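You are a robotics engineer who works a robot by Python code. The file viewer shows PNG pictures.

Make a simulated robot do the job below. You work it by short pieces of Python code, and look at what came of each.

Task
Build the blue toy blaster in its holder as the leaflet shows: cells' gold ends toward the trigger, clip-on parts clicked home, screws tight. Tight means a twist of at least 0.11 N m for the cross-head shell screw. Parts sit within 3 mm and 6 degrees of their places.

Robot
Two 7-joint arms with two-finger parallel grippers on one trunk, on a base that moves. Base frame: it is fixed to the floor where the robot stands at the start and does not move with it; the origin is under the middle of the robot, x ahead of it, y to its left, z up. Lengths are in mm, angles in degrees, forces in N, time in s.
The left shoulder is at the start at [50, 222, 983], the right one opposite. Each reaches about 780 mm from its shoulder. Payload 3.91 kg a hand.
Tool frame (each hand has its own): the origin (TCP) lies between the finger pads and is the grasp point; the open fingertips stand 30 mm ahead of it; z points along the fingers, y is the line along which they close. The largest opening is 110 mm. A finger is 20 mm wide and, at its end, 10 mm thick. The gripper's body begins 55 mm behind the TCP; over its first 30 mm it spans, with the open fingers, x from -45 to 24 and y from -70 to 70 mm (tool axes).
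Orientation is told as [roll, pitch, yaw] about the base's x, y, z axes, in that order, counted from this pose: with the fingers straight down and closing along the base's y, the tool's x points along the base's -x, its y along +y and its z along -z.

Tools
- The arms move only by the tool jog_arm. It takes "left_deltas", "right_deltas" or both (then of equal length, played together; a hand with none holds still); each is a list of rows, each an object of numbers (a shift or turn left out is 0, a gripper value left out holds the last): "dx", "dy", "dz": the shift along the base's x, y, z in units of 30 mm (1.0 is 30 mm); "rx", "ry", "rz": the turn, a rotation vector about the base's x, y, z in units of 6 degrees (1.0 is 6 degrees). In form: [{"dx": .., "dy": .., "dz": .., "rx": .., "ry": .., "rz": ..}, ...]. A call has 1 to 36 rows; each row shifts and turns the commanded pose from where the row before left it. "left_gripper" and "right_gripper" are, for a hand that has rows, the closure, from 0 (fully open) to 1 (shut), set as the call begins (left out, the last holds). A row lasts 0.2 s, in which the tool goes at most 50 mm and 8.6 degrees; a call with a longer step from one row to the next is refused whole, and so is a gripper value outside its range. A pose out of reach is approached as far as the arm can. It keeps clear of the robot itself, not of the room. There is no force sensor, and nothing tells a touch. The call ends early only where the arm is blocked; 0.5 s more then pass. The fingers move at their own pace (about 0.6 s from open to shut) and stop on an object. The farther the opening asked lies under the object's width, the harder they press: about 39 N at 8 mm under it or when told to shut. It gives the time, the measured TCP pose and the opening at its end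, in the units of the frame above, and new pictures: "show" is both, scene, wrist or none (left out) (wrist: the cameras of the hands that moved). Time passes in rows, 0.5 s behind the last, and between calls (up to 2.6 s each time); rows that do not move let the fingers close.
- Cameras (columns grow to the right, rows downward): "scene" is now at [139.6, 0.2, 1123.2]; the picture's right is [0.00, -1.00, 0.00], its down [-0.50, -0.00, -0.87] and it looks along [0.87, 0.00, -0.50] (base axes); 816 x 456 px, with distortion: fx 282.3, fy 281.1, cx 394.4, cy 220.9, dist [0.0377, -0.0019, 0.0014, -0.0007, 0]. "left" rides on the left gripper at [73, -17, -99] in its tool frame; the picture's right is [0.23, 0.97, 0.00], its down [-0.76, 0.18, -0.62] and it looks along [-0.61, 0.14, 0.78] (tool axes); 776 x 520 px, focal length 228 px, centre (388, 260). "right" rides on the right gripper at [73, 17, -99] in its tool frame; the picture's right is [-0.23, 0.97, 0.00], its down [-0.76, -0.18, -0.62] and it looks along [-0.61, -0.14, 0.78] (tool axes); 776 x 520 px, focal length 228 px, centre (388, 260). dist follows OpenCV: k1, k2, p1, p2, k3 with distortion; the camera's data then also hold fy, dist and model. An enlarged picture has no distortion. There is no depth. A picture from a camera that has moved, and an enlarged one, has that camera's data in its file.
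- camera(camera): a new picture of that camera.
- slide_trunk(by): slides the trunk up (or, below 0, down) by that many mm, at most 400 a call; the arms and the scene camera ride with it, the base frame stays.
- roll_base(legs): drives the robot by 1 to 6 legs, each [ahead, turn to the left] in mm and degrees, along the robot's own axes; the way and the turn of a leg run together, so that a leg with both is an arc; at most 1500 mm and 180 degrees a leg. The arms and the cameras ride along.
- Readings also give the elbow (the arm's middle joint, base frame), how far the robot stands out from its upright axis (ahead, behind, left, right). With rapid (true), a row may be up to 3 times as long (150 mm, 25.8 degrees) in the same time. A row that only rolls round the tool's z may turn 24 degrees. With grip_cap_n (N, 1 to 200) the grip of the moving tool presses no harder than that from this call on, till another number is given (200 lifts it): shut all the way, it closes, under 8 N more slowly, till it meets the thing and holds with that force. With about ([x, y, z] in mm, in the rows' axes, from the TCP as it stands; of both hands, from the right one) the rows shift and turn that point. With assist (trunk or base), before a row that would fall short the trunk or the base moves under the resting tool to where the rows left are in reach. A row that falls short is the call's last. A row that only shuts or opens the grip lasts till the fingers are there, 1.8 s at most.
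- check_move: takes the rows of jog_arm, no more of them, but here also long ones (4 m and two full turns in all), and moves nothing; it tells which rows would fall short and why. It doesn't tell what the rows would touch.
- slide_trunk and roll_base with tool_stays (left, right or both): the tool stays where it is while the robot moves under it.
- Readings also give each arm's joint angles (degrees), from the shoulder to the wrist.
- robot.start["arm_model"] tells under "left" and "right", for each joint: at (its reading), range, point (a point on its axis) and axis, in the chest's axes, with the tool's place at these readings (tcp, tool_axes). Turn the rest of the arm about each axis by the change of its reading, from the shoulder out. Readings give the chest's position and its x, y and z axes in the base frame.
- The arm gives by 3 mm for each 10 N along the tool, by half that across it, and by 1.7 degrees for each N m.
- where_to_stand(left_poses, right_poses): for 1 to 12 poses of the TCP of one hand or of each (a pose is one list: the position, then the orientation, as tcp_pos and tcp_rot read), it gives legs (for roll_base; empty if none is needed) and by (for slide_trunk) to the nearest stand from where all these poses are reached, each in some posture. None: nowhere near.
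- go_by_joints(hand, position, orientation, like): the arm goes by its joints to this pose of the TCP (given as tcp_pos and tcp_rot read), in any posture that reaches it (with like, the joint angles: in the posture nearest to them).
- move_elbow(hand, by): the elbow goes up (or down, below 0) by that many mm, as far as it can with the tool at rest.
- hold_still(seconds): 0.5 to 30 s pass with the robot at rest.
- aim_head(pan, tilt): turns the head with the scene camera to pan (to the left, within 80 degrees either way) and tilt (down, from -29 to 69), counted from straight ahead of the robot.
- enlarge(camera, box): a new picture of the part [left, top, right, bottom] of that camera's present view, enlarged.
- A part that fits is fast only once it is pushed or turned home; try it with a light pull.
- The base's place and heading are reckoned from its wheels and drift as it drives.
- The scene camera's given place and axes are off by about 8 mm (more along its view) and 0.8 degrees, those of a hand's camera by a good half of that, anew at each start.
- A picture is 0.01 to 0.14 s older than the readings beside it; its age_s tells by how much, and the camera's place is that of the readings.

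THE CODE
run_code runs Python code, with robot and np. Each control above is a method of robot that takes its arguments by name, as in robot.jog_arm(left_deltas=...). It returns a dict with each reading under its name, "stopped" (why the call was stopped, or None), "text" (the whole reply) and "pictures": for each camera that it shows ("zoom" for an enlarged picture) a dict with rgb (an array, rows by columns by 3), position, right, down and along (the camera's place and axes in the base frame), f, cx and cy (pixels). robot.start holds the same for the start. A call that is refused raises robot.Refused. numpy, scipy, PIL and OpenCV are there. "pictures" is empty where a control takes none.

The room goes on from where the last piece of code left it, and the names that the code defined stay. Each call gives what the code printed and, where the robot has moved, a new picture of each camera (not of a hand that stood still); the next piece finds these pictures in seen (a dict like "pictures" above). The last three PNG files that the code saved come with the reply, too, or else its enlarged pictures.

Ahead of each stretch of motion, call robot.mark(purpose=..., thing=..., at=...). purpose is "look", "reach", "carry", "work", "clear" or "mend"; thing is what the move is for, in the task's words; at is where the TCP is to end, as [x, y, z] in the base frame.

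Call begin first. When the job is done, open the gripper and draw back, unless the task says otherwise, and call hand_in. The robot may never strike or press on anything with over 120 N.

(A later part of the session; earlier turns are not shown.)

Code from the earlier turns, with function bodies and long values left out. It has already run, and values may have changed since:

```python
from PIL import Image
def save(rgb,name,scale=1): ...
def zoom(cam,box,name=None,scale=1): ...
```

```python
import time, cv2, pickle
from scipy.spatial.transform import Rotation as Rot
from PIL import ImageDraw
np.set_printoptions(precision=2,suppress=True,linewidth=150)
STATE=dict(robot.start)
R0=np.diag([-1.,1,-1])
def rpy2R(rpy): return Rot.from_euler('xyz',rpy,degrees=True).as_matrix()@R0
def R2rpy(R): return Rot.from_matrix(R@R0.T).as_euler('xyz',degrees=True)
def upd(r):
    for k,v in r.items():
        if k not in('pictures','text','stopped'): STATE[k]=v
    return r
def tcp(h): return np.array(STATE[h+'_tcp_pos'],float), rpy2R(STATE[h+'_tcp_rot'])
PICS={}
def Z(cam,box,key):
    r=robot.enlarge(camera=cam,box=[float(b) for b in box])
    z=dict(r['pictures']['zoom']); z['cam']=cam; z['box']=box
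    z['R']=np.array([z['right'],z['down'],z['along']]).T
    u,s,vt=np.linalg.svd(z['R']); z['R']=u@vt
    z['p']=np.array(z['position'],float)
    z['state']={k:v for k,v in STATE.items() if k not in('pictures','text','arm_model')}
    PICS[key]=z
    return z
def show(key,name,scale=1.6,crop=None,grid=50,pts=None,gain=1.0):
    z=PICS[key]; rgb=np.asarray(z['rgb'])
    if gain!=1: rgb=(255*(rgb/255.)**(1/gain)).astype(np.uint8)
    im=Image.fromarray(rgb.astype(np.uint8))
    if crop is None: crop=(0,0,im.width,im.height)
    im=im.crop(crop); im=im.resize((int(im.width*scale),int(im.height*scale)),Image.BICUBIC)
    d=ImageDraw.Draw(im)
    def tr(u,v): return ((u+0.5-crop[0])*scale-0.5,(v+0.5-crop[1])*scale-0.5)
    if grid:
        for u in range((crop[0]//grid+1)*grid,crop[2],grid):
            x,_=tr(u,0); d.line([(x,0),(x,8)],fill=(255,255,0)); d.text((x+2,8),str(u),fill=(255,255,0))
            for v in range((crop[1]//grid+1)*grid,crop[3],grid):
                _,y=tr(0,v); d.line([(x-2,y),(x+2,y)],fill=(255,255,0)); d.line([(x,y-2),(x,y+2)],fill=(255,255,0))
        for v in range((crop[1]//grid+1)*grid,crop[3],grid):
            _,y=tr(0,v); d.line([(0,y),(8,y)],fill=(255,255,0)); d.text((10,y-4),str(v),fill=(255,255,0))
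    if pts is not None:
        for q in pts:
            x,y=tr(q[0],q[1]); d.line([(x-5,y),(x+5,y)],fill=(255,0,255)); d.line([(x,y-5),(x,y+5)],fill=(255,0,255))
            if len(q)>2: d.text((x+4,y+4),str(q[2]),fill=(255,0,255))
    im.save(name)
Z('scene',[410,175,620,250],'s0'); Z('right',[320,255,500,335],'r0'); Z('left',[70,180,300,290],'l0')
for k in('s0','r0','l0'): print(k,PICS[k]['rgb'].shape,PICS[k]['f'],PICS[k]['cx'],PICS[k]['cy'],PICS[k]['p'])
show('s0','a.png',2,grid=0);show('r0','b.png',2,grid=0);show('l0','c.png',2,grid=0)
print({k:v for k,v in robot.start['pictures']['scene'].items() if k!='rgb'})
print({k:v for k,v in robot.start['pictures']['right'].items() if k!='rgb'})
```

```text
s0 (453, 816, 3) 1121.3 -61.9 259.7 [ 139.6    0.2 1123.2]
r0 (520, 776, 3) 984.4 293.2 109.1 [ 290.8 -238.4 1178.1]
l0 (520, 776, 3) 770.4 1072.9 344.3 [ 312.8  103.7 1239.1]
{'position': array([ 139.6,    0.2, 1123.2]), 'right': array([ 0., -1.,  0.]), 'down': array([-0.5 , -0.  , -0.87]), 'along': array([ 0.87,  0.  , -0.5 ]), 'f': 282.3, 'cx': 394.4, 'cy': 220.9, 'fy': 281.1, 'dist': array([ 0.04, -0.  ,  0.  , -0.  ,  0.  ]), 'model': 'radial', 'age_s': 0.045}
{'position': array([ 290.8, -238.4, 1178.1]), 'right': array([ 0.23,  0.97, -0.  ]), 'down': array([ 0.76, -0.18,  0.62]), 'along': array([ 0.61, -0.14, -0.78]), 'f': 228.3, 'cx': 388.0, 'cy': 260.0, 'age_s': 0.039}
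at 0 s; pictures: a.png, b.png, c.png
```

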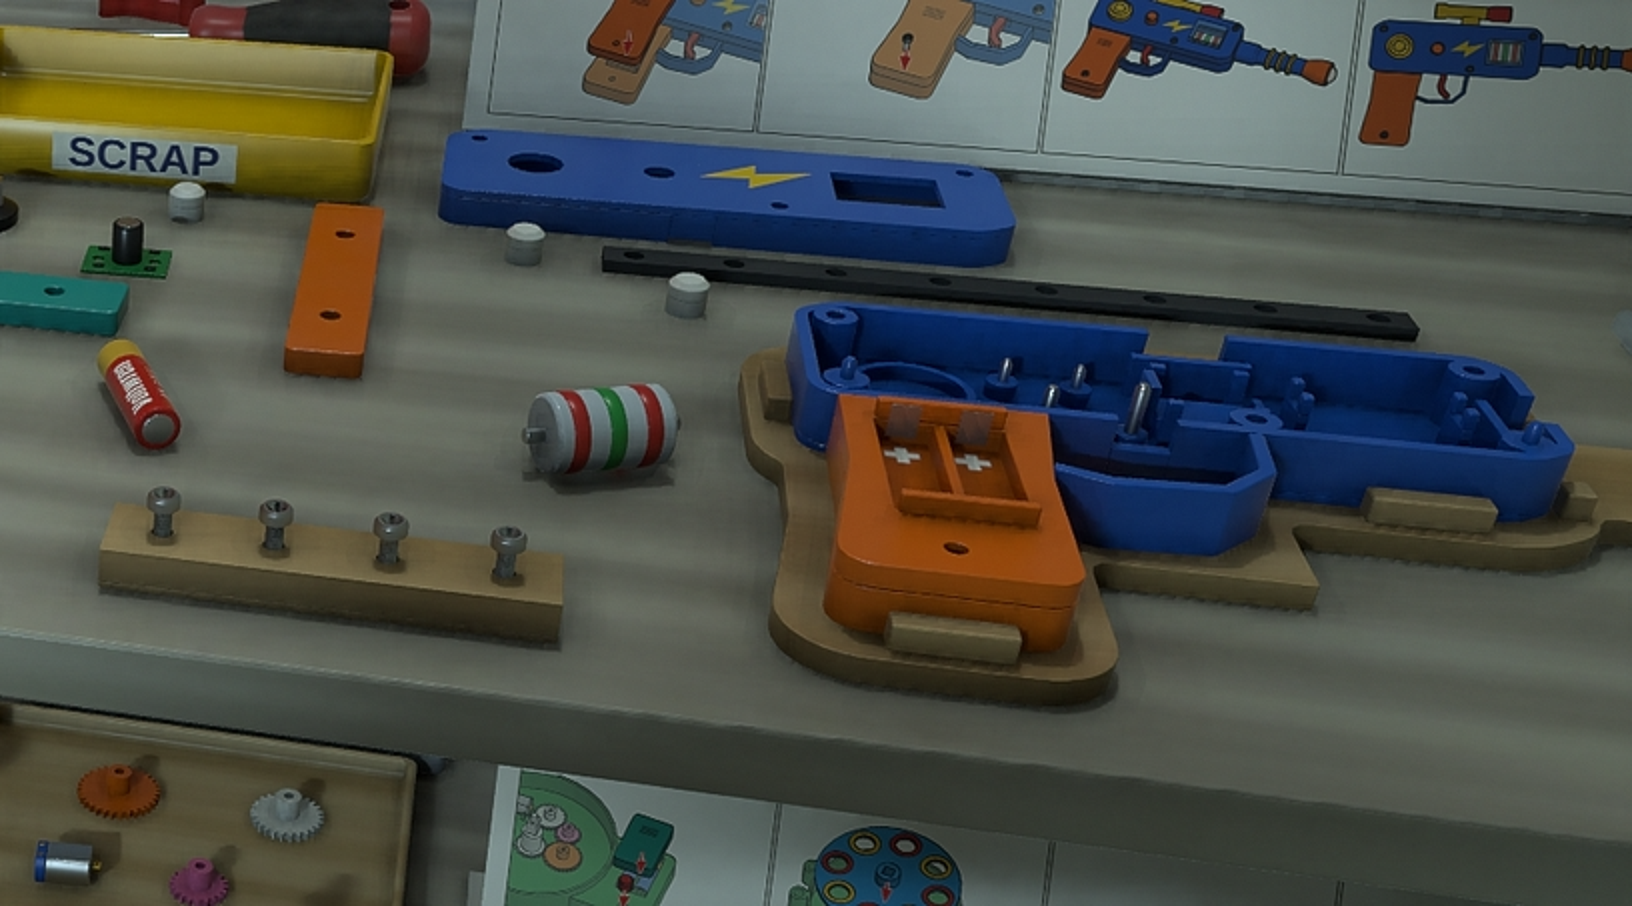

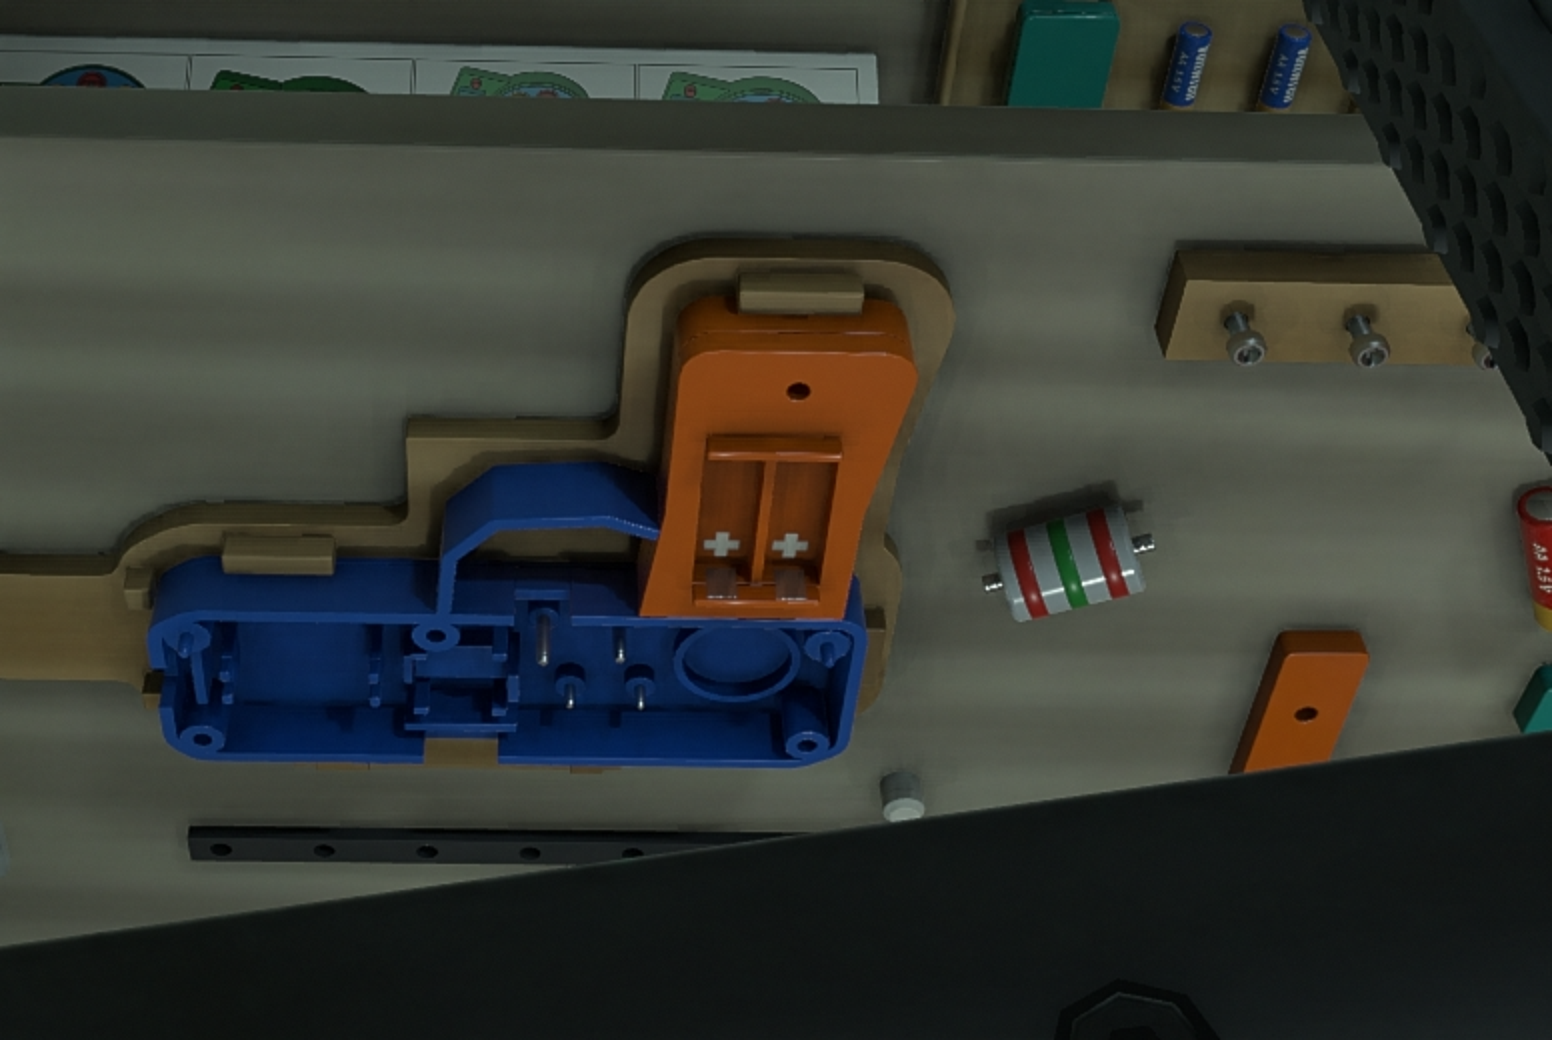

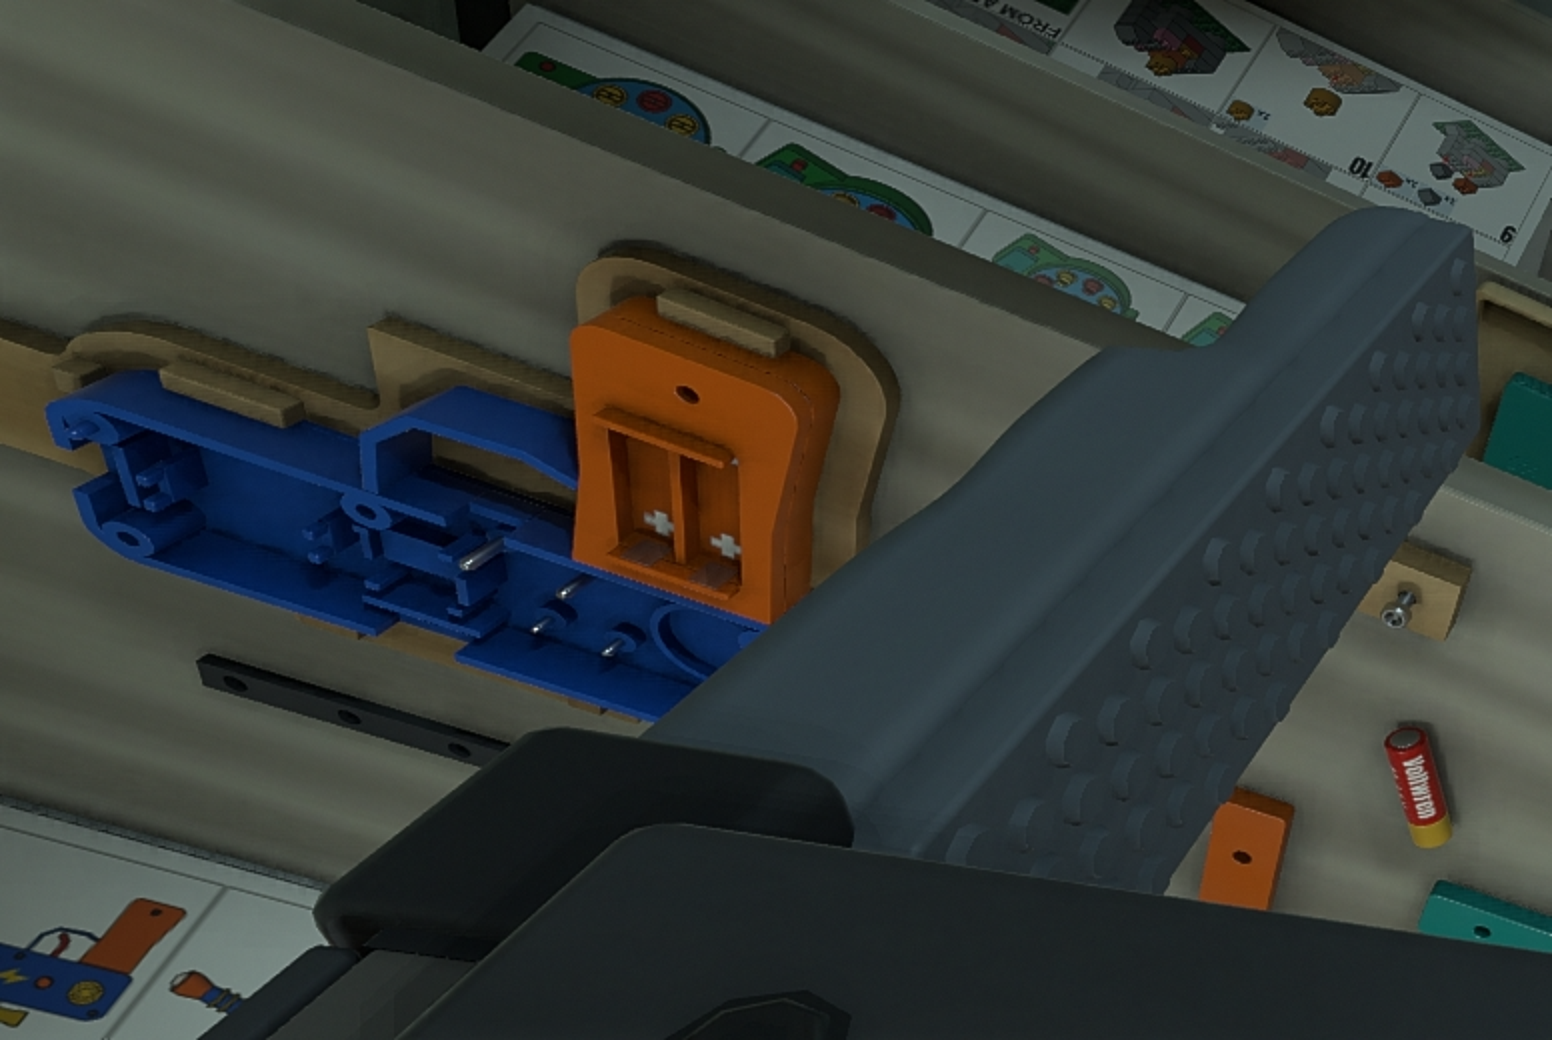

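```python
def ray(key,u,v):
    z=PICS[key]; d=z['R']@np.array([(u-z['cx'])/z['f'],(v-z['cy'])/z['f'],1.]); return z['p'],d/np.linalg.norm(d)
def proj(key,P):
    z=PICS[key]; q=(np.asarray(P,float)-z['p'])@z['R']; return np.stack([z['cx']+z['f']*q[...,0]/q[...,2],z['cy']+z['f']*q[...,1]/q[...,2]],-1)
def tri(obs):
    A=np.zeros((3,3));b=np.zeros(3);rs=[]
    for k,u,v in obs:
        p,d=ray(k,u,v);M=np.eye(3)-np.outer(d,d);A+=M;b+=M@p;rs.append((p,M))
    X=np.linalg.solve(A,b); return X,np.array([np.linalg.norm(M@(X-p)) for p,M in rs])
def onz(key,u,v,zz):
    p,d=ray(key,u,v); return p+d*(zz-p[2])/d[2]
O={'griphole':[('s0',956,548),('r0',798,391),('l0',687,394)],
'bossMid':[('s0',1255,418),('r0',436,635),('l0',365,510)],
'bossFront':[('s0',1473,371),('r0',202,739),('l0',129,538)],
'bossRear':[('s0',835,316),('r0',807,745)],
'plusL':[('s0',902,455),('r0',790,545),('l0',725,545)],
'plusR':[('s0',973,462),('r0',722,544),('l0',659,520)],
'strip1':[('s0',1380,317),('r0',221,849),('l0',235,683)],
'strip2':[('s0',1265,308),('r0',324,850),('l0',349,717)],
'strip3':[('s0',1154,298),('r0',427,851),('l0',459,749)],
'ohole':[('s0',330,315),('r0',1306,714),('l0',1242,857)],
'screw1':[('s0',163,494),('l0',1395,618)],
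'screw4':[('s0',508,534),('r0',1247,353)],
'screw3':[('s0',391,520),('r0',1371,355)],
'teal':[('s0',55,291),('l0',1481,932)],
'cellend':[('s0',158,432),('l0',1406,739)],
'hcorner':[('s0',1318,584),('r0',408,436),('l0',369,329)],
}
O={k:[(a,u/2,v/2) for a,u,v in o] for k,o in O.items()}
for k,o in O.items(): print(k,*tri(o))
```

```text
griphole [ 615.46 -262.78  839.82] [3.32 0.62 3.4 ]
bossMid [ 678.8  -369.12  842.8 ] [3.61 1.12 3.5 ]
bossFront [ 705.99 -443.92  843.6 ] [3.87 1.19 3.66]
bossRear [ 742.57 -281.53  846.02] [0.96 0.96]
plusL [ 675.03 -274.23  834.  ] [3.3  0.86 3.09]
plusR [ 669.42 -290.93  834.74] [3.37 0.67 3.39]
strip1 [ 787.15 -470.98  822.46] [4.7  1.88 3.98]
strip2 [ 796.55 -440.48  821.39] [4.38 1.98 3.63]
strip3 [ 805.03 -409.42  820.98] [4.35 2.06 3.58]
ohole [ 798.75 -141.5   819.05] [3.81 1.6  3.06]
screw1 [658.54 -71.89 831.64] [3.42 3.42]
screw4 [ 629.32 -158.82  837.76] [0.69 0.69]
screw3 [ 636.45 -130.63  837.76] [0.63 0.63]
teal [828.29 -55.46 814.73] [3.26 3.26]
cellend [730.45 -79.54 812.65] [3.32 3.32]
hcorner [ 626.18 -362.92  822.4 ] [3.93 1.18 3.8 ]
at 0 s; pictures: none, as the robot has not moved
```

```python
def ortho(keys,zz,xr,yr,res,name,grid=50,org=None,yaw=0,gain=1.3,marks=None):
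    # image: up = +x', left = +y'
    xs=np.arange(xr[1],xr[0],-res); ys=np.arange(yr[1],yr[0],-res)
    X,Y=np.meshgrid(xs,ys,indexing='ij')
    c,s=np.cos(np.radians(yaw)),np.sin(np.radians(yaw)); o=np.zeros(2) if org is None else np.asarray(org)[:2]
    P=np.stack([o[0]+c*X-s*Y,o[1]+s*X+c*Y,np.full_like(X,zz)],-1)
    out=np.zeros(X.shape+(3,),np.uint8)
    for k in keys:
        z=PICS[k]; uv=proj(k,P)-0.5; dep=(P-z['p'])@z['R'][:,2]
        H,W=z['rgb'].shape[:2]
        m=(uv[...,0]>0)&(uv[...,0]<W-1)&(uv[...,1]>0)&(uv[...,1]<H-1)&(dep>0)
        w=cv2.remap(np.ascontiguousarray(z['rgb']).astype(np.uint8),uv[...,0].astype(np.float32),uv[...,1].astype(np.float32),cv2.INTER_CUBIC)
        out[m]=w[m]
    if gain!=1: out=(255*(out/255.)**(1/gain)).astype(np.uint8)
    im=Image.fromarray(out); d=ImageDraw.Draw(im)
    if grid:
        gx=np.arange(np.ceil(xr[0]/grid)*grid,xr[1],grid); gy=np.arange(np.ceil(yr[0]/grid)*grid,yr[1],grid)
        for x in gx:
            r=(xr[1]-x)/res; d.text((2,r-5),'%g'%x,fill=(255,255,0))
            for y in gy:
                cc=(yr[1]-y)/res; d.line([(cc-3,r),(cc+3,r)],fill=(255,255,0)); d.line([(cc,r-3),(cc,r+3)],fill=(255,255,0))
        for y in gy: d.text(((yr[1]-y)/res-8,2),'%g'%y,fill=(255,255,0))
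    if marks is not None:
        for m in marks:
            r=(xr[1]-m[0])/res; cc=(yr[1]-m[1])/res
            if len(m)>2 and m[2]: 
                q=m[2]/res; d.ellipse([cc-q,r-q,cc+q,r+q],outline=(255,0,255))
            d.line([(cc-5,r),(cc+5,r)],fill=(255,0,255)); d.line([(cc,r-5),(cc,r+5)],fill=(255,0,255))
    if name: im.save(name)
    return im
Z('scene',[0,60,816,400],'sw')
Z('scene',[180,125,400,245],'sA');Z('scene',[340,125,540,245],'sB');Z('scene',[500,135,720,265],'sC')
ortho(['sw','sA','sC','sB'],812,(400,1400),(-900,700),1.0,'a.png',grid=100)
```

```text
at 0 s; pictures: a.png
```

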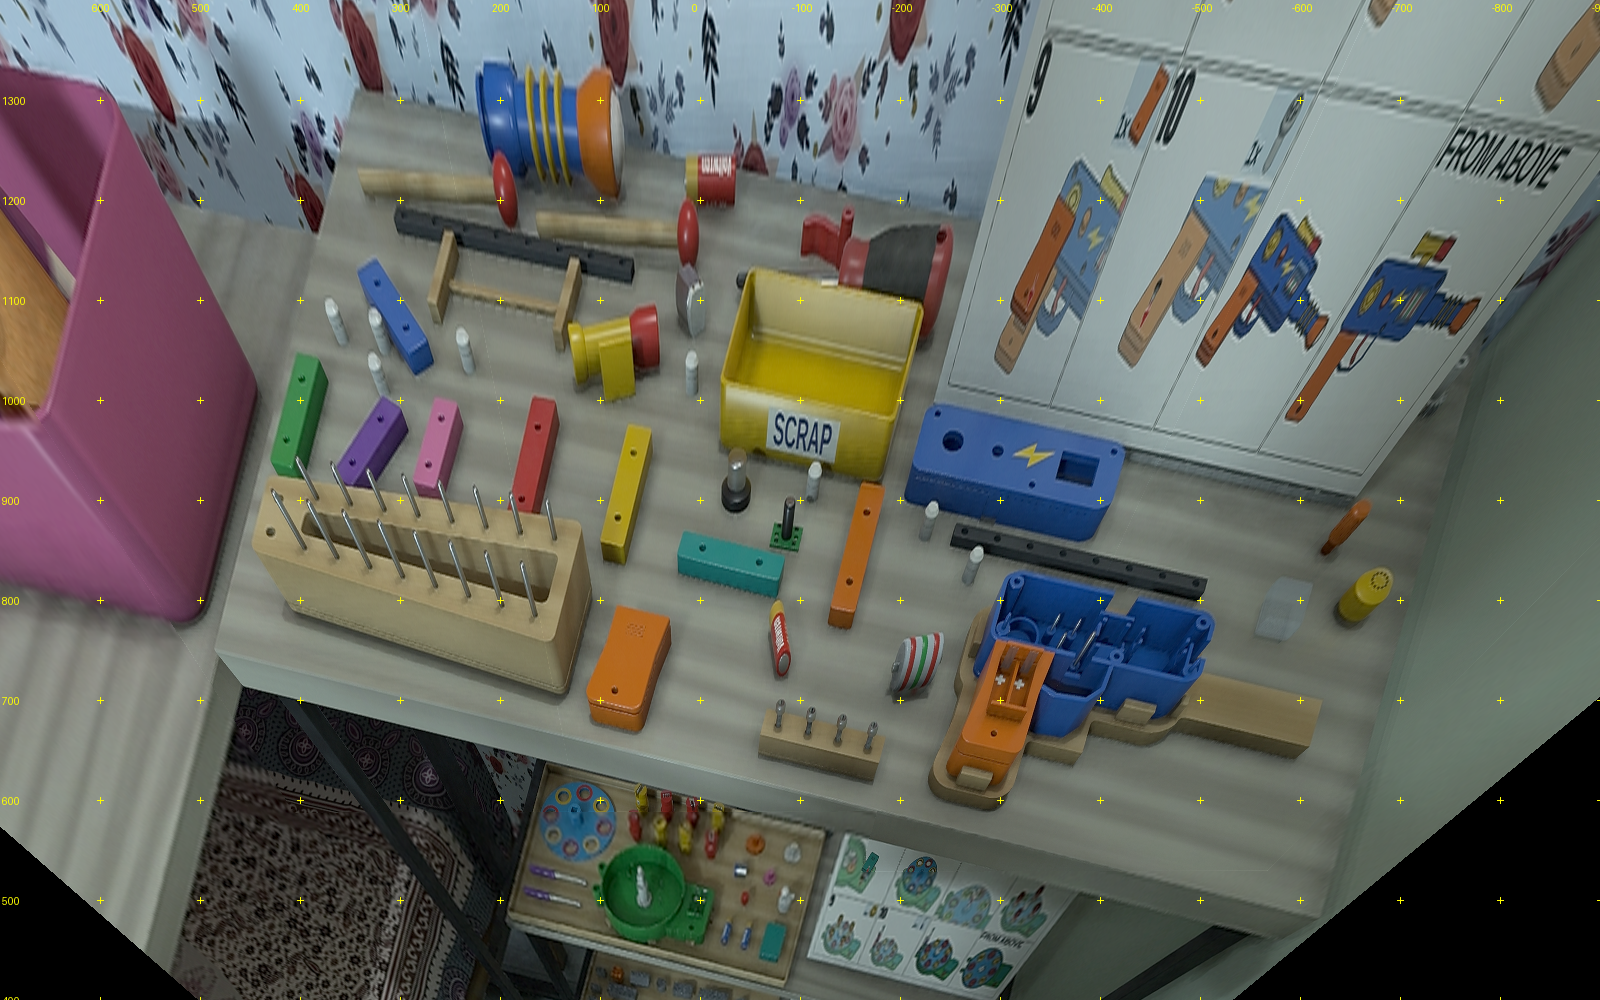

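```python
Z('scene',[600,135,680,180],'sg'); show('sg','a.png',1.5,grid=0,gain=1.4)
Z('scene',[180,190,816,456],'sl'); show('sl','b.png',2,grid=0,gain=1.5)
Z('right',[200,0,660,290],'rl'); show('rl','c.png',2,grid=0,gain=1.5)
```

```text
at 0 s; pictures: a.png, b.png, c.png
```

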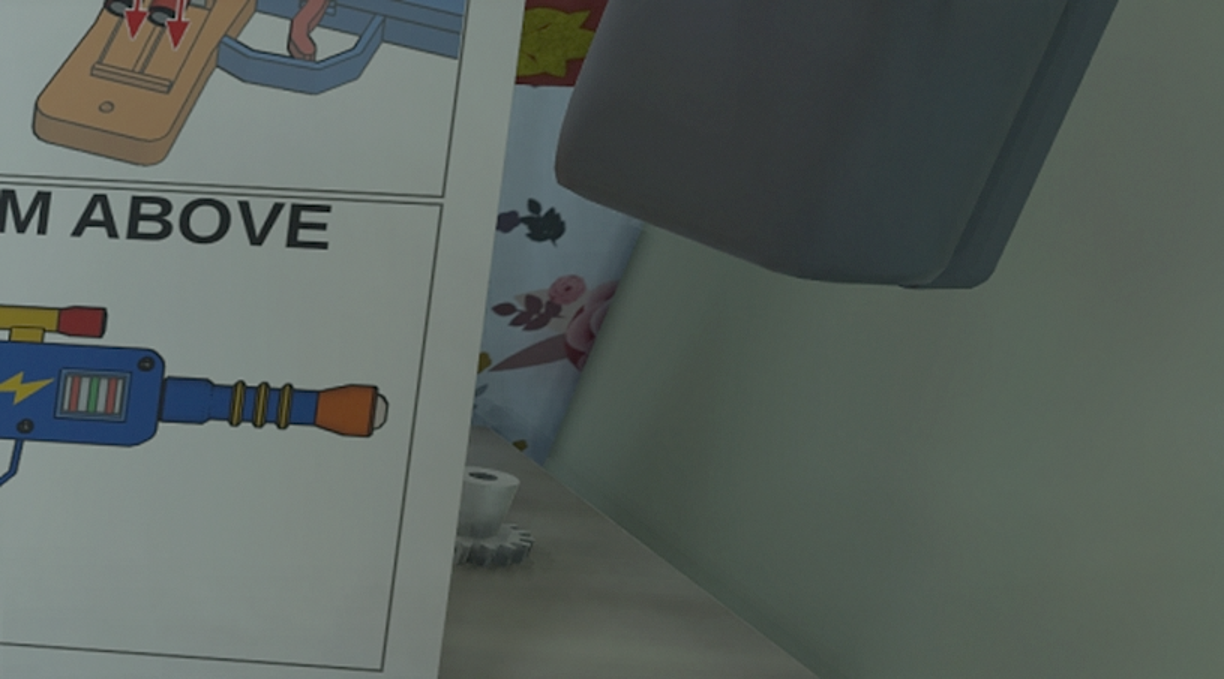

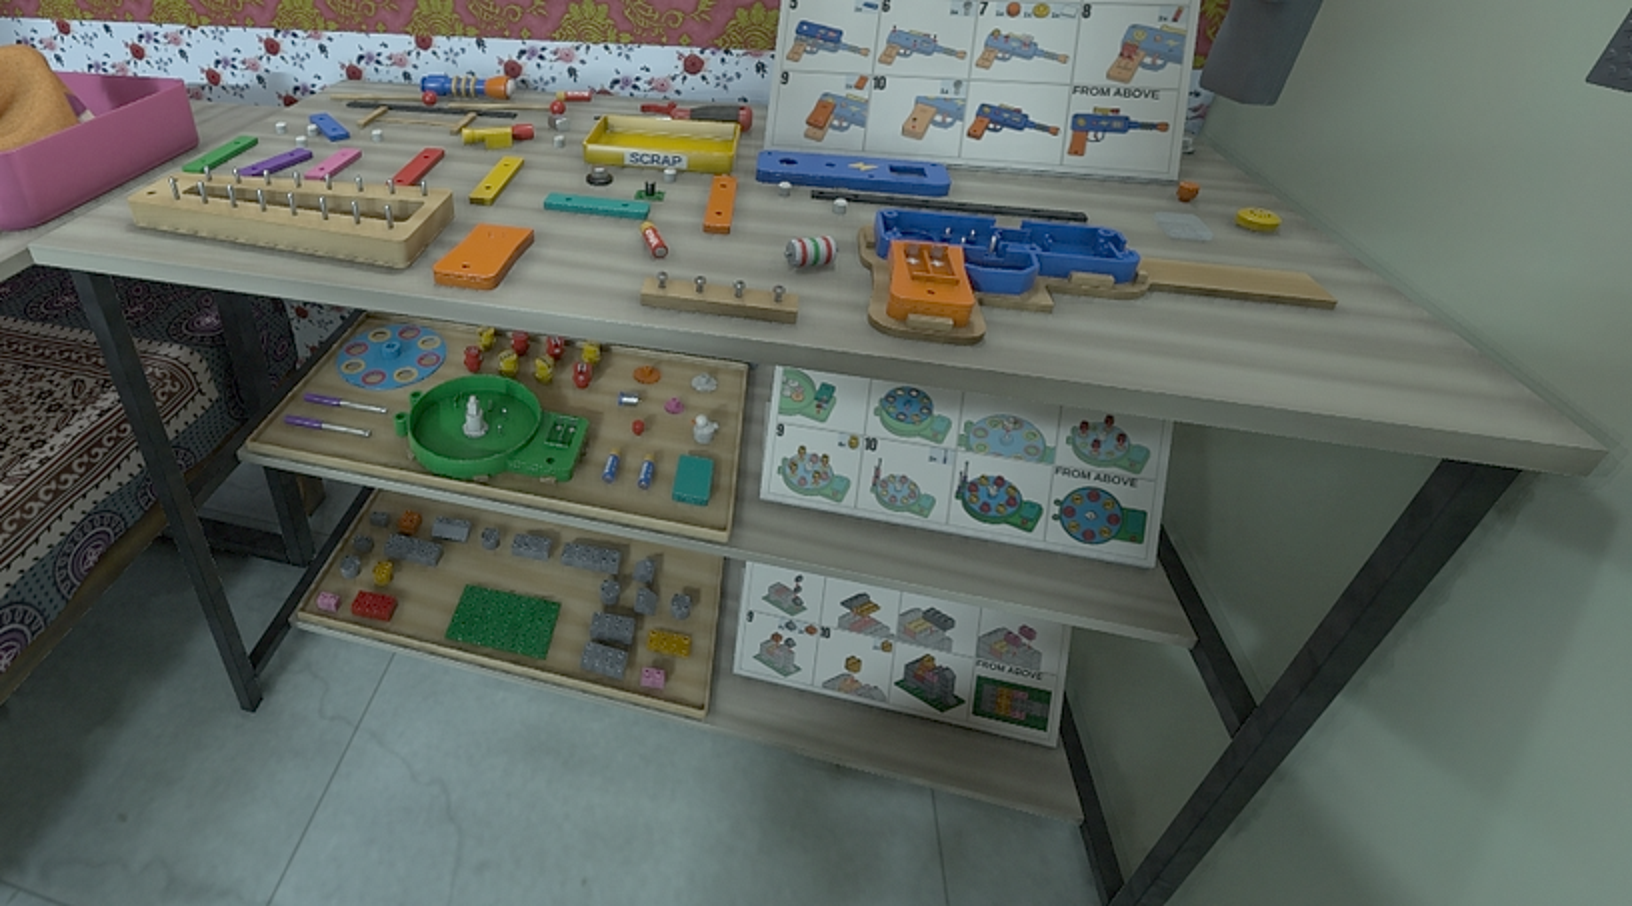

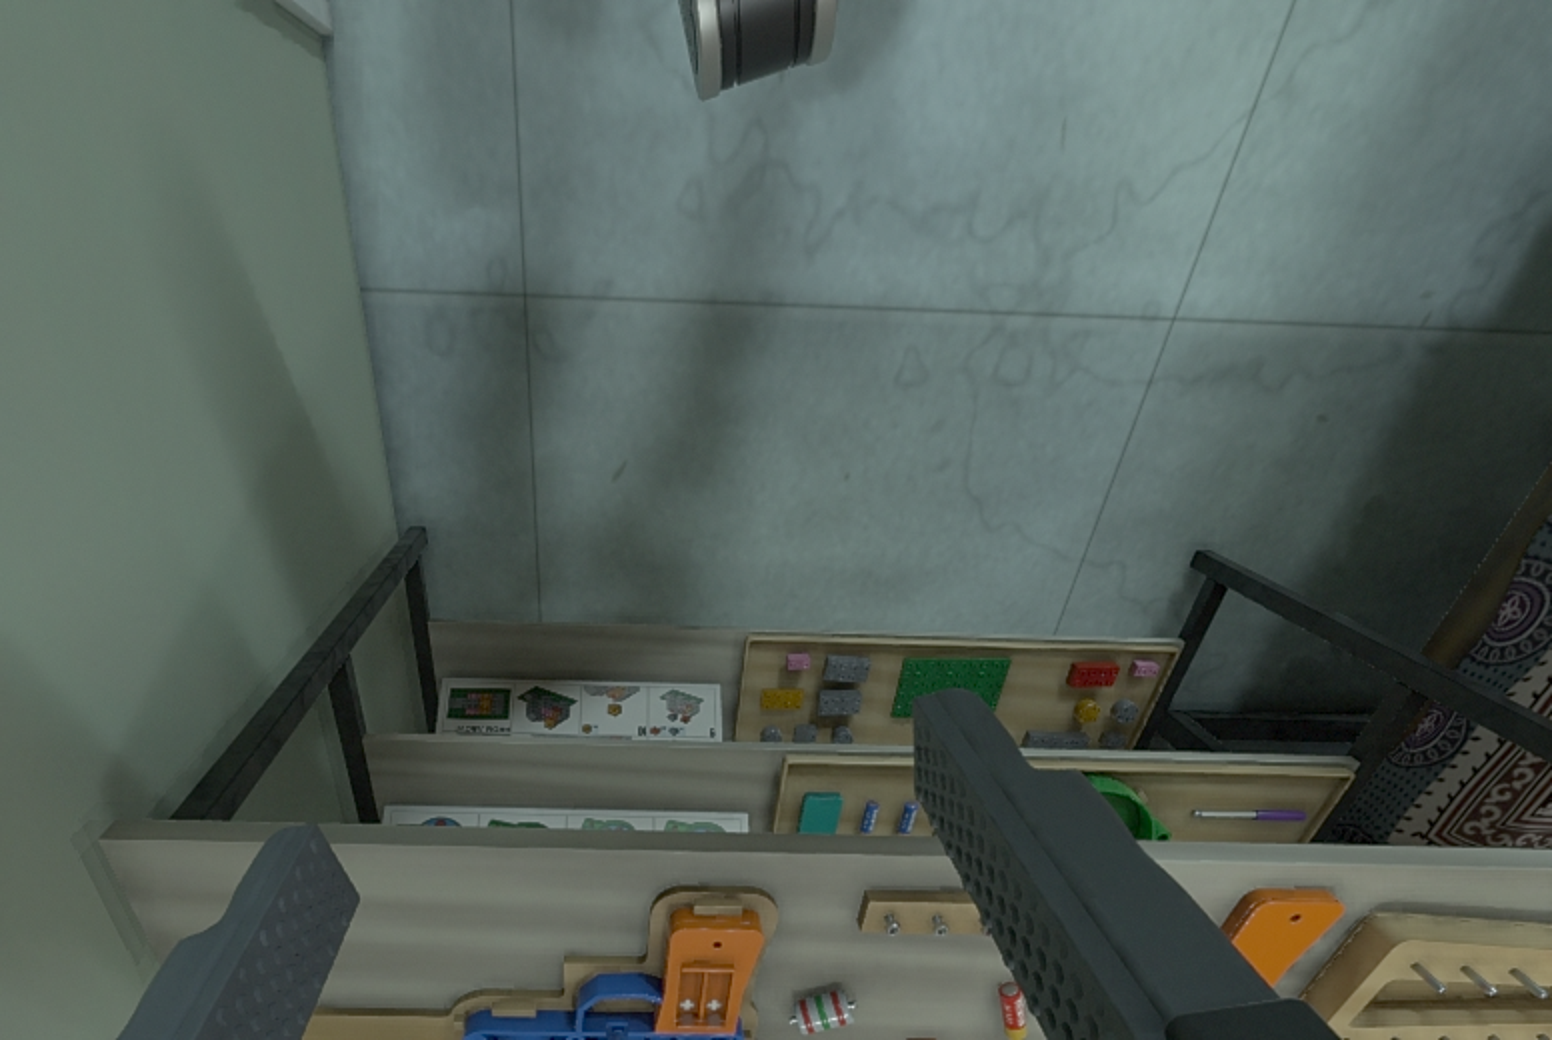

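```python
def T2(P,yaw=-13.5):
    c,s=np.cos(np.radians(yaw)),np.sin(np.radians(yaw)); P=np.asarray(P,float); return np.array([c*P[0]+s*P[1],-s*P[0]+c*P[1],P[2]])
O2={'shelf1R':[('sl',1196,640),('rl',364,738)],
'shelf2R':[('sl',1082,818),('rl',430,625)],
'tray1R':[('sl',728,532),('rl',785,762)],
'tray1L':[('sl',246,445),('rl',1357,766)],
'tray2R':[('sl',707,708),('rl',748,640)],
'tray2L':[('sl',298,612),('rl',1183,645)],
'legL':[('sl',247,712),('rl',1199,551)],
'tabR':[('sl',1607,452),('rl',100,840)],
}
for k,o in O2.items():
    X,e=tri([(a,u/2,v/2) for a,u,v in o]); print(k,X,e,T2(X))
for n,(u,v) in dict(wallA=(327,40),wallB=(360,290),wallC=(397,540),legR=(420,528),tile1=(525,296),tile2=(1175,318),tile3=(540,620),tile4=(512,5)).items():
    X=onz('rl',u/2,v/2,0); print(n,X,T2(X))
for zz in(50,100,150): print('wheel',onz('rl',705/2,98/2,zz),onz('rl',830/2,60/2,zz))
for n,(u,v) in dict(gearbase=(492,558),edge1=(545,465),edge2=(820,678),corner=(485,425)).items():
    X=onz('sg',u/1.5,v/1.5,812); print(n,X,T2(X))
print(robot.where_to_stand(right_poses=[[985,-730,840,0,0,-13.5]]))
print(robot.where_to_stand(left_poses=[[1220,150,840,0,0,-13.5]])['text'])
```

```text
shelf1R [ 596.78 -595.31  472.52] [0.67 0.67] [ 719.26 -439.54  472.52]
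shelf2R [ 599.84 -599.09  143.5 ] [2.21 2.21] [ 723.12 -442.51  143.5 ]
tray1R [ 723.95 -177.62  473.1 ] [1.26 1.26] [745.41  -3.71 473.1 ]
tray1L [856.72 397.28 480.09] [0.76 0.76] [740.3  586.3  480.09]
tray2R [ 710.08 -180.25  170.84] [0.71 0.71] [732.54  -9.51 170.84]
tray2L [841.05 379.76 183.78] [0.94 0.94] [729.16 565.61 183.78]
legL [771.79 452.69  57.97] [0.43 0.43] [644.79 620.35  57.97]
tabR [ 469.45 -592.19  823.96] [1.21 1.21] [ 594.72 -466.23  823.96]
wallA [  38.13 -511.75    0.  ] [ 156.54 -488.71    0.  ]
wallB [ 238.53 -570.44    0.  ] [ 365.11 -499.      0.  ]
wallC [ 517.02 -645.97    0.  ] [ 653.53 -507.42    0.  ]
legR [ 509.32 -607.01    0.  ] [ 636.95 -471.34    0.  ]
tile1 [ 289.73 -376.7     0.  ] [ 369.66 -298.66    0.  ]
tile2 [493.33 400.16   0.  ] [386.28 504.26   0.  ]
tile3 [ 676.09 -479.29    0.  ] [ 769.3  -308.22    0.  ]
tile4 [  58.79 -314.87    0.  ] [ 130.67 -292.45    0.  ]
wheel [ 175.83 -137.72   50.  ] [177.73  -9.55  50.  ]
wheel [ 180.93 -142.18  100.  ] [182.74 -19.69 100.  ]
wheel [ 186.02 -146.64  150.  ] [187.75 -29.84 150.  ]
gearbase [ 988.91 -727.51  812.  ] [1131.42 -476.55  812.  ]
edge1 [1047.3  -780.43  812.  ] [1200.55 -514.38  812.  ]
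edge2 [ 922.4  -743.92  812.  ] [1070.58 -508.04  812.  ]
corner [1074.47 -786.49  812.  ] [1228.39 -513.93  812.  ]
{'stopped': None, 'text': 'legs: None\nby: None', 'legs': None, 'by': None, 'pictures': {}}
legs: [[0.0, 29.7], [604.7, 0.0], [0.0, -119.7]]
by: -100.0
at 0 s; pictures: scene
```

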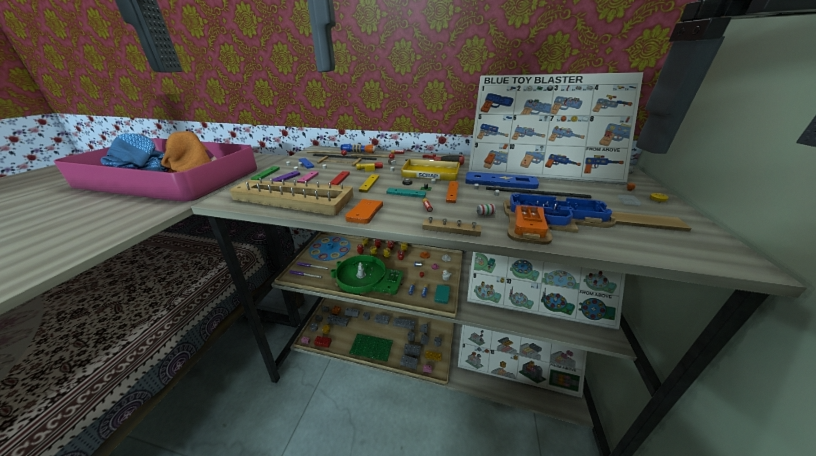

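```python
AM=robot.start['arm_model']
def rotm(a,t):
    K=np.array([[0,-a[2],a[1]],[a[2],0,-a[0]],[-a[1],a[0],0]]); return np.eye(3)+np.sin(t)*K+(1-np.cos(t))*K@K
KIN={h:dict(q0=np.array(AM[h]['at']),lo=np.array(AM[h]['range'])[:,0],hi=np.array(AM[h]['range'])[:,1],P=np.array(AM[h]['point']),A=np.array([np.array(a)/np.linalg.norm(a) for a in AM[h]['axis']]),t=np.array(AM[h]['tcp']),R=np.array(AM[h]['tool_axes']).T) for h in('left','right')}
def fk(h,q):
    K=KIN[h]; R=np.eye(3); t=np.zeros(3); pts=[];ax=[]
    for i in range(7):
        pts.append(R@K['P'][i]+t); ax.append(R@K['A'][i])
        Ri=rotm(K['A'][i],np.radians(q[i]-K['q0'][i])); t=t+R@(K['P'][i]-Ri@K['P'][i]); R=R@Ri
    return R@K['t']+t,R@K['R'],np.array(pts),np.array(ax)
for h in KIN:
    p,R,pts,ax=fk(h,[0,0,0,0,0,0,0]); print(h,p,'\n',R,'\n',pts,'\n',ax)
def stand(r):
    if r['legs'] is None: return None
    x=y=0;th=0
    for a,t in r['legs']:
        x+=a*np.cos(np.radians(th+t/2)); y+=a*np.sin(np.radians(th+t/2)); th+=t
    return T2([x,y,0])[:2],round(th+13.5,1),r['by']
def W(u,v,z,yaw=-13.5):
    c,s=np.cos(np.radians(yaw)),np.sin(np.radians(yaw)); return np.array([c*u-s*v,s*u+c*v,z])
for nm,P,pit in [('shell',W(760,-170,880),0),('barrel',W(1160,430,850),0),('barrel',W(1160,430,850),-45),('cell',W(1170,270,845),0),('cell',W(1170,270,845),-45),('trig',W(1150,150,845),0),('trig',W(1150,150,845),-40),('gear',W(1131,-470,845),-45),('gear',W(1131,-470,845),-70),('gear',W(1131,-420,845),-45),('cap',W(910,-450,850),0)]:
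    for h in('left','right'):
        r=robot.where_to_stand(**{h+'_poses':[[*map(float,P),0,pit,-13.5]]}); print(nm,pit,h,stand(r))
```

```text
left [  50.05  222.14 -775.62] 
 [[-1.  0. -0.]
 [ 0.  1.  0.]
 [ 0.  0. -1.]] 
 [[  50.    157.8     0.  ]
 [  50.    222.2     0.  ]
 [  50.03  222.22  -89.24]
 [  70.06  222.16 -297.64]
 [  50.05  222.19 -389.67]
 [  50.07  222.15 -585.62]
 [  50.1   222.15 -640.62]] 
 [[ 0. -1.  0.]
 [ 1.  0.  0.]
 [ 0.  0.  1.]
 [ 0. -1.  0.]
 [ 0.  0.  1.]
 [-0. -1.  0.]
 [ 0. -0.  1.]]
right [  50.04 -222.18 -775.71] 
 [[-1. -0.  0.]
 [-0.  1. -0.]
 [-0. -0. -1.]] 
 [[  50.   -157.8     0.  ]
 [  50.   -222.2     0.  ]
 [  49.96 -222.17  -89.3 ]
 [  69.95 -222.13 -297.63]
 [  49.97 -222.11 -389.79]
 [  49.97 -222.13 -585.71]
 [  50.01 -222.15 -640.71]] 
 [[ 0. -1.  0.]
 [-1.  0.  0.]
 [ 0.  0. -1.]
 [ 0. -1. -0.]
 [ 0. -0. -1.]
 [ 0. -1.  0.]
 [ 0. -0. -1.]]
shell 0 left (array([ 417.06, -131.5 ]), 13.5, 0.0)
shell 0 right (array([218.78,  52.53]), 13.5, 0.0)
barrel 0 left (array([440.81, 413.95]), -76.5, -100.0)
barrel 0 right (array([440.81, 413.95]), 73.5, -100.0)
barrel -45 left (array([419.93, 178.25]), -46.5, 0.0)
barrel -45 right (array([440.81, 413.95]), 28.5, 0.0)
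cell 0 left (array([419.93, 178.25]), -76.5, 0.0)
cell 0 right (array([419.93, 178.25]), 73.5, 0.0)
cell -45 left (array([437.57, 105.05]), -16.5, 0.0)
cell -45 right (array([402.67, 250.64]), 43.5, 0.0)
trig 0 left (array([419.93, 178.25]), -76.5, 0.0)
trig 0 right (array([419.93, 178.25]), 73.5, 0.0)
trig -40 left (array([382.12,  14.68]), -46.5, 0.0)
trig -40 right (array([419.93, 178.25]), 43.5, 0.0)
gear -45 left (array([ 417.06, -131.5 ]), -76.5, 0.0)
gear -45 right (array([ 417.06, -131.5 ]), 28.5, 0.0)
gear -70 left (array([ 417.06, -131.5 ]), -76.5, 0.0)
gear -70 right (array([ 417.06, -131.5 ]), 13.5, 0.0)
gear -45 left (array([ 417.06, -131.5 ]), -76.5, 0.0)
gear -45 right (array([ 417.06, -131.5 ]), 28.5, 0.0)
cap 0 left (array([ 344.16, -148.93]), -76.5, 0.0)
cap 0 right (array([399.67, -58.31]), 13.5, 0.0)
at 0 s; pictures: scene
```

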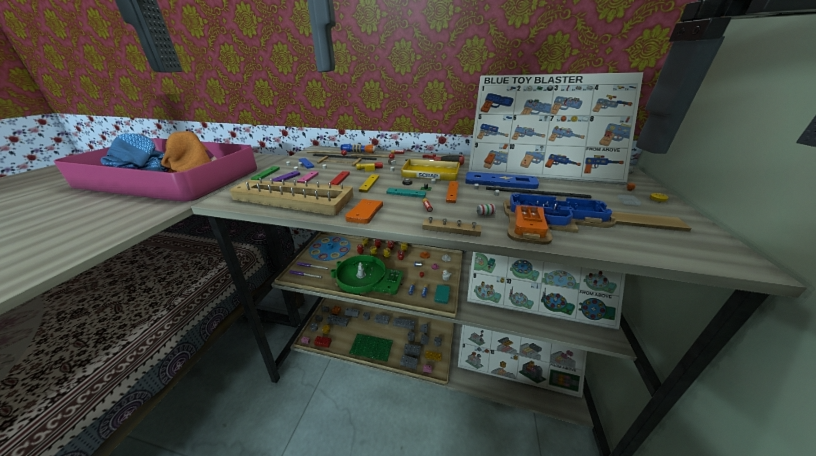

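```python
Z('scene',[455,55,665,200],'sleaf'); show('sleaf','a.png',2,grid=0,gain=1.3)
Z('left',[0,200,200,430],'lleaf'); show('lleaf','b.png',2,grid=0,gain=1.5)
Z('right',[0,200,388,460],'rleaf'); show('rleaf','c.png',1.6,grid=0,gain=1.5)
```

```text
at 0 s; pictures: a.png, b.png, c.png
```

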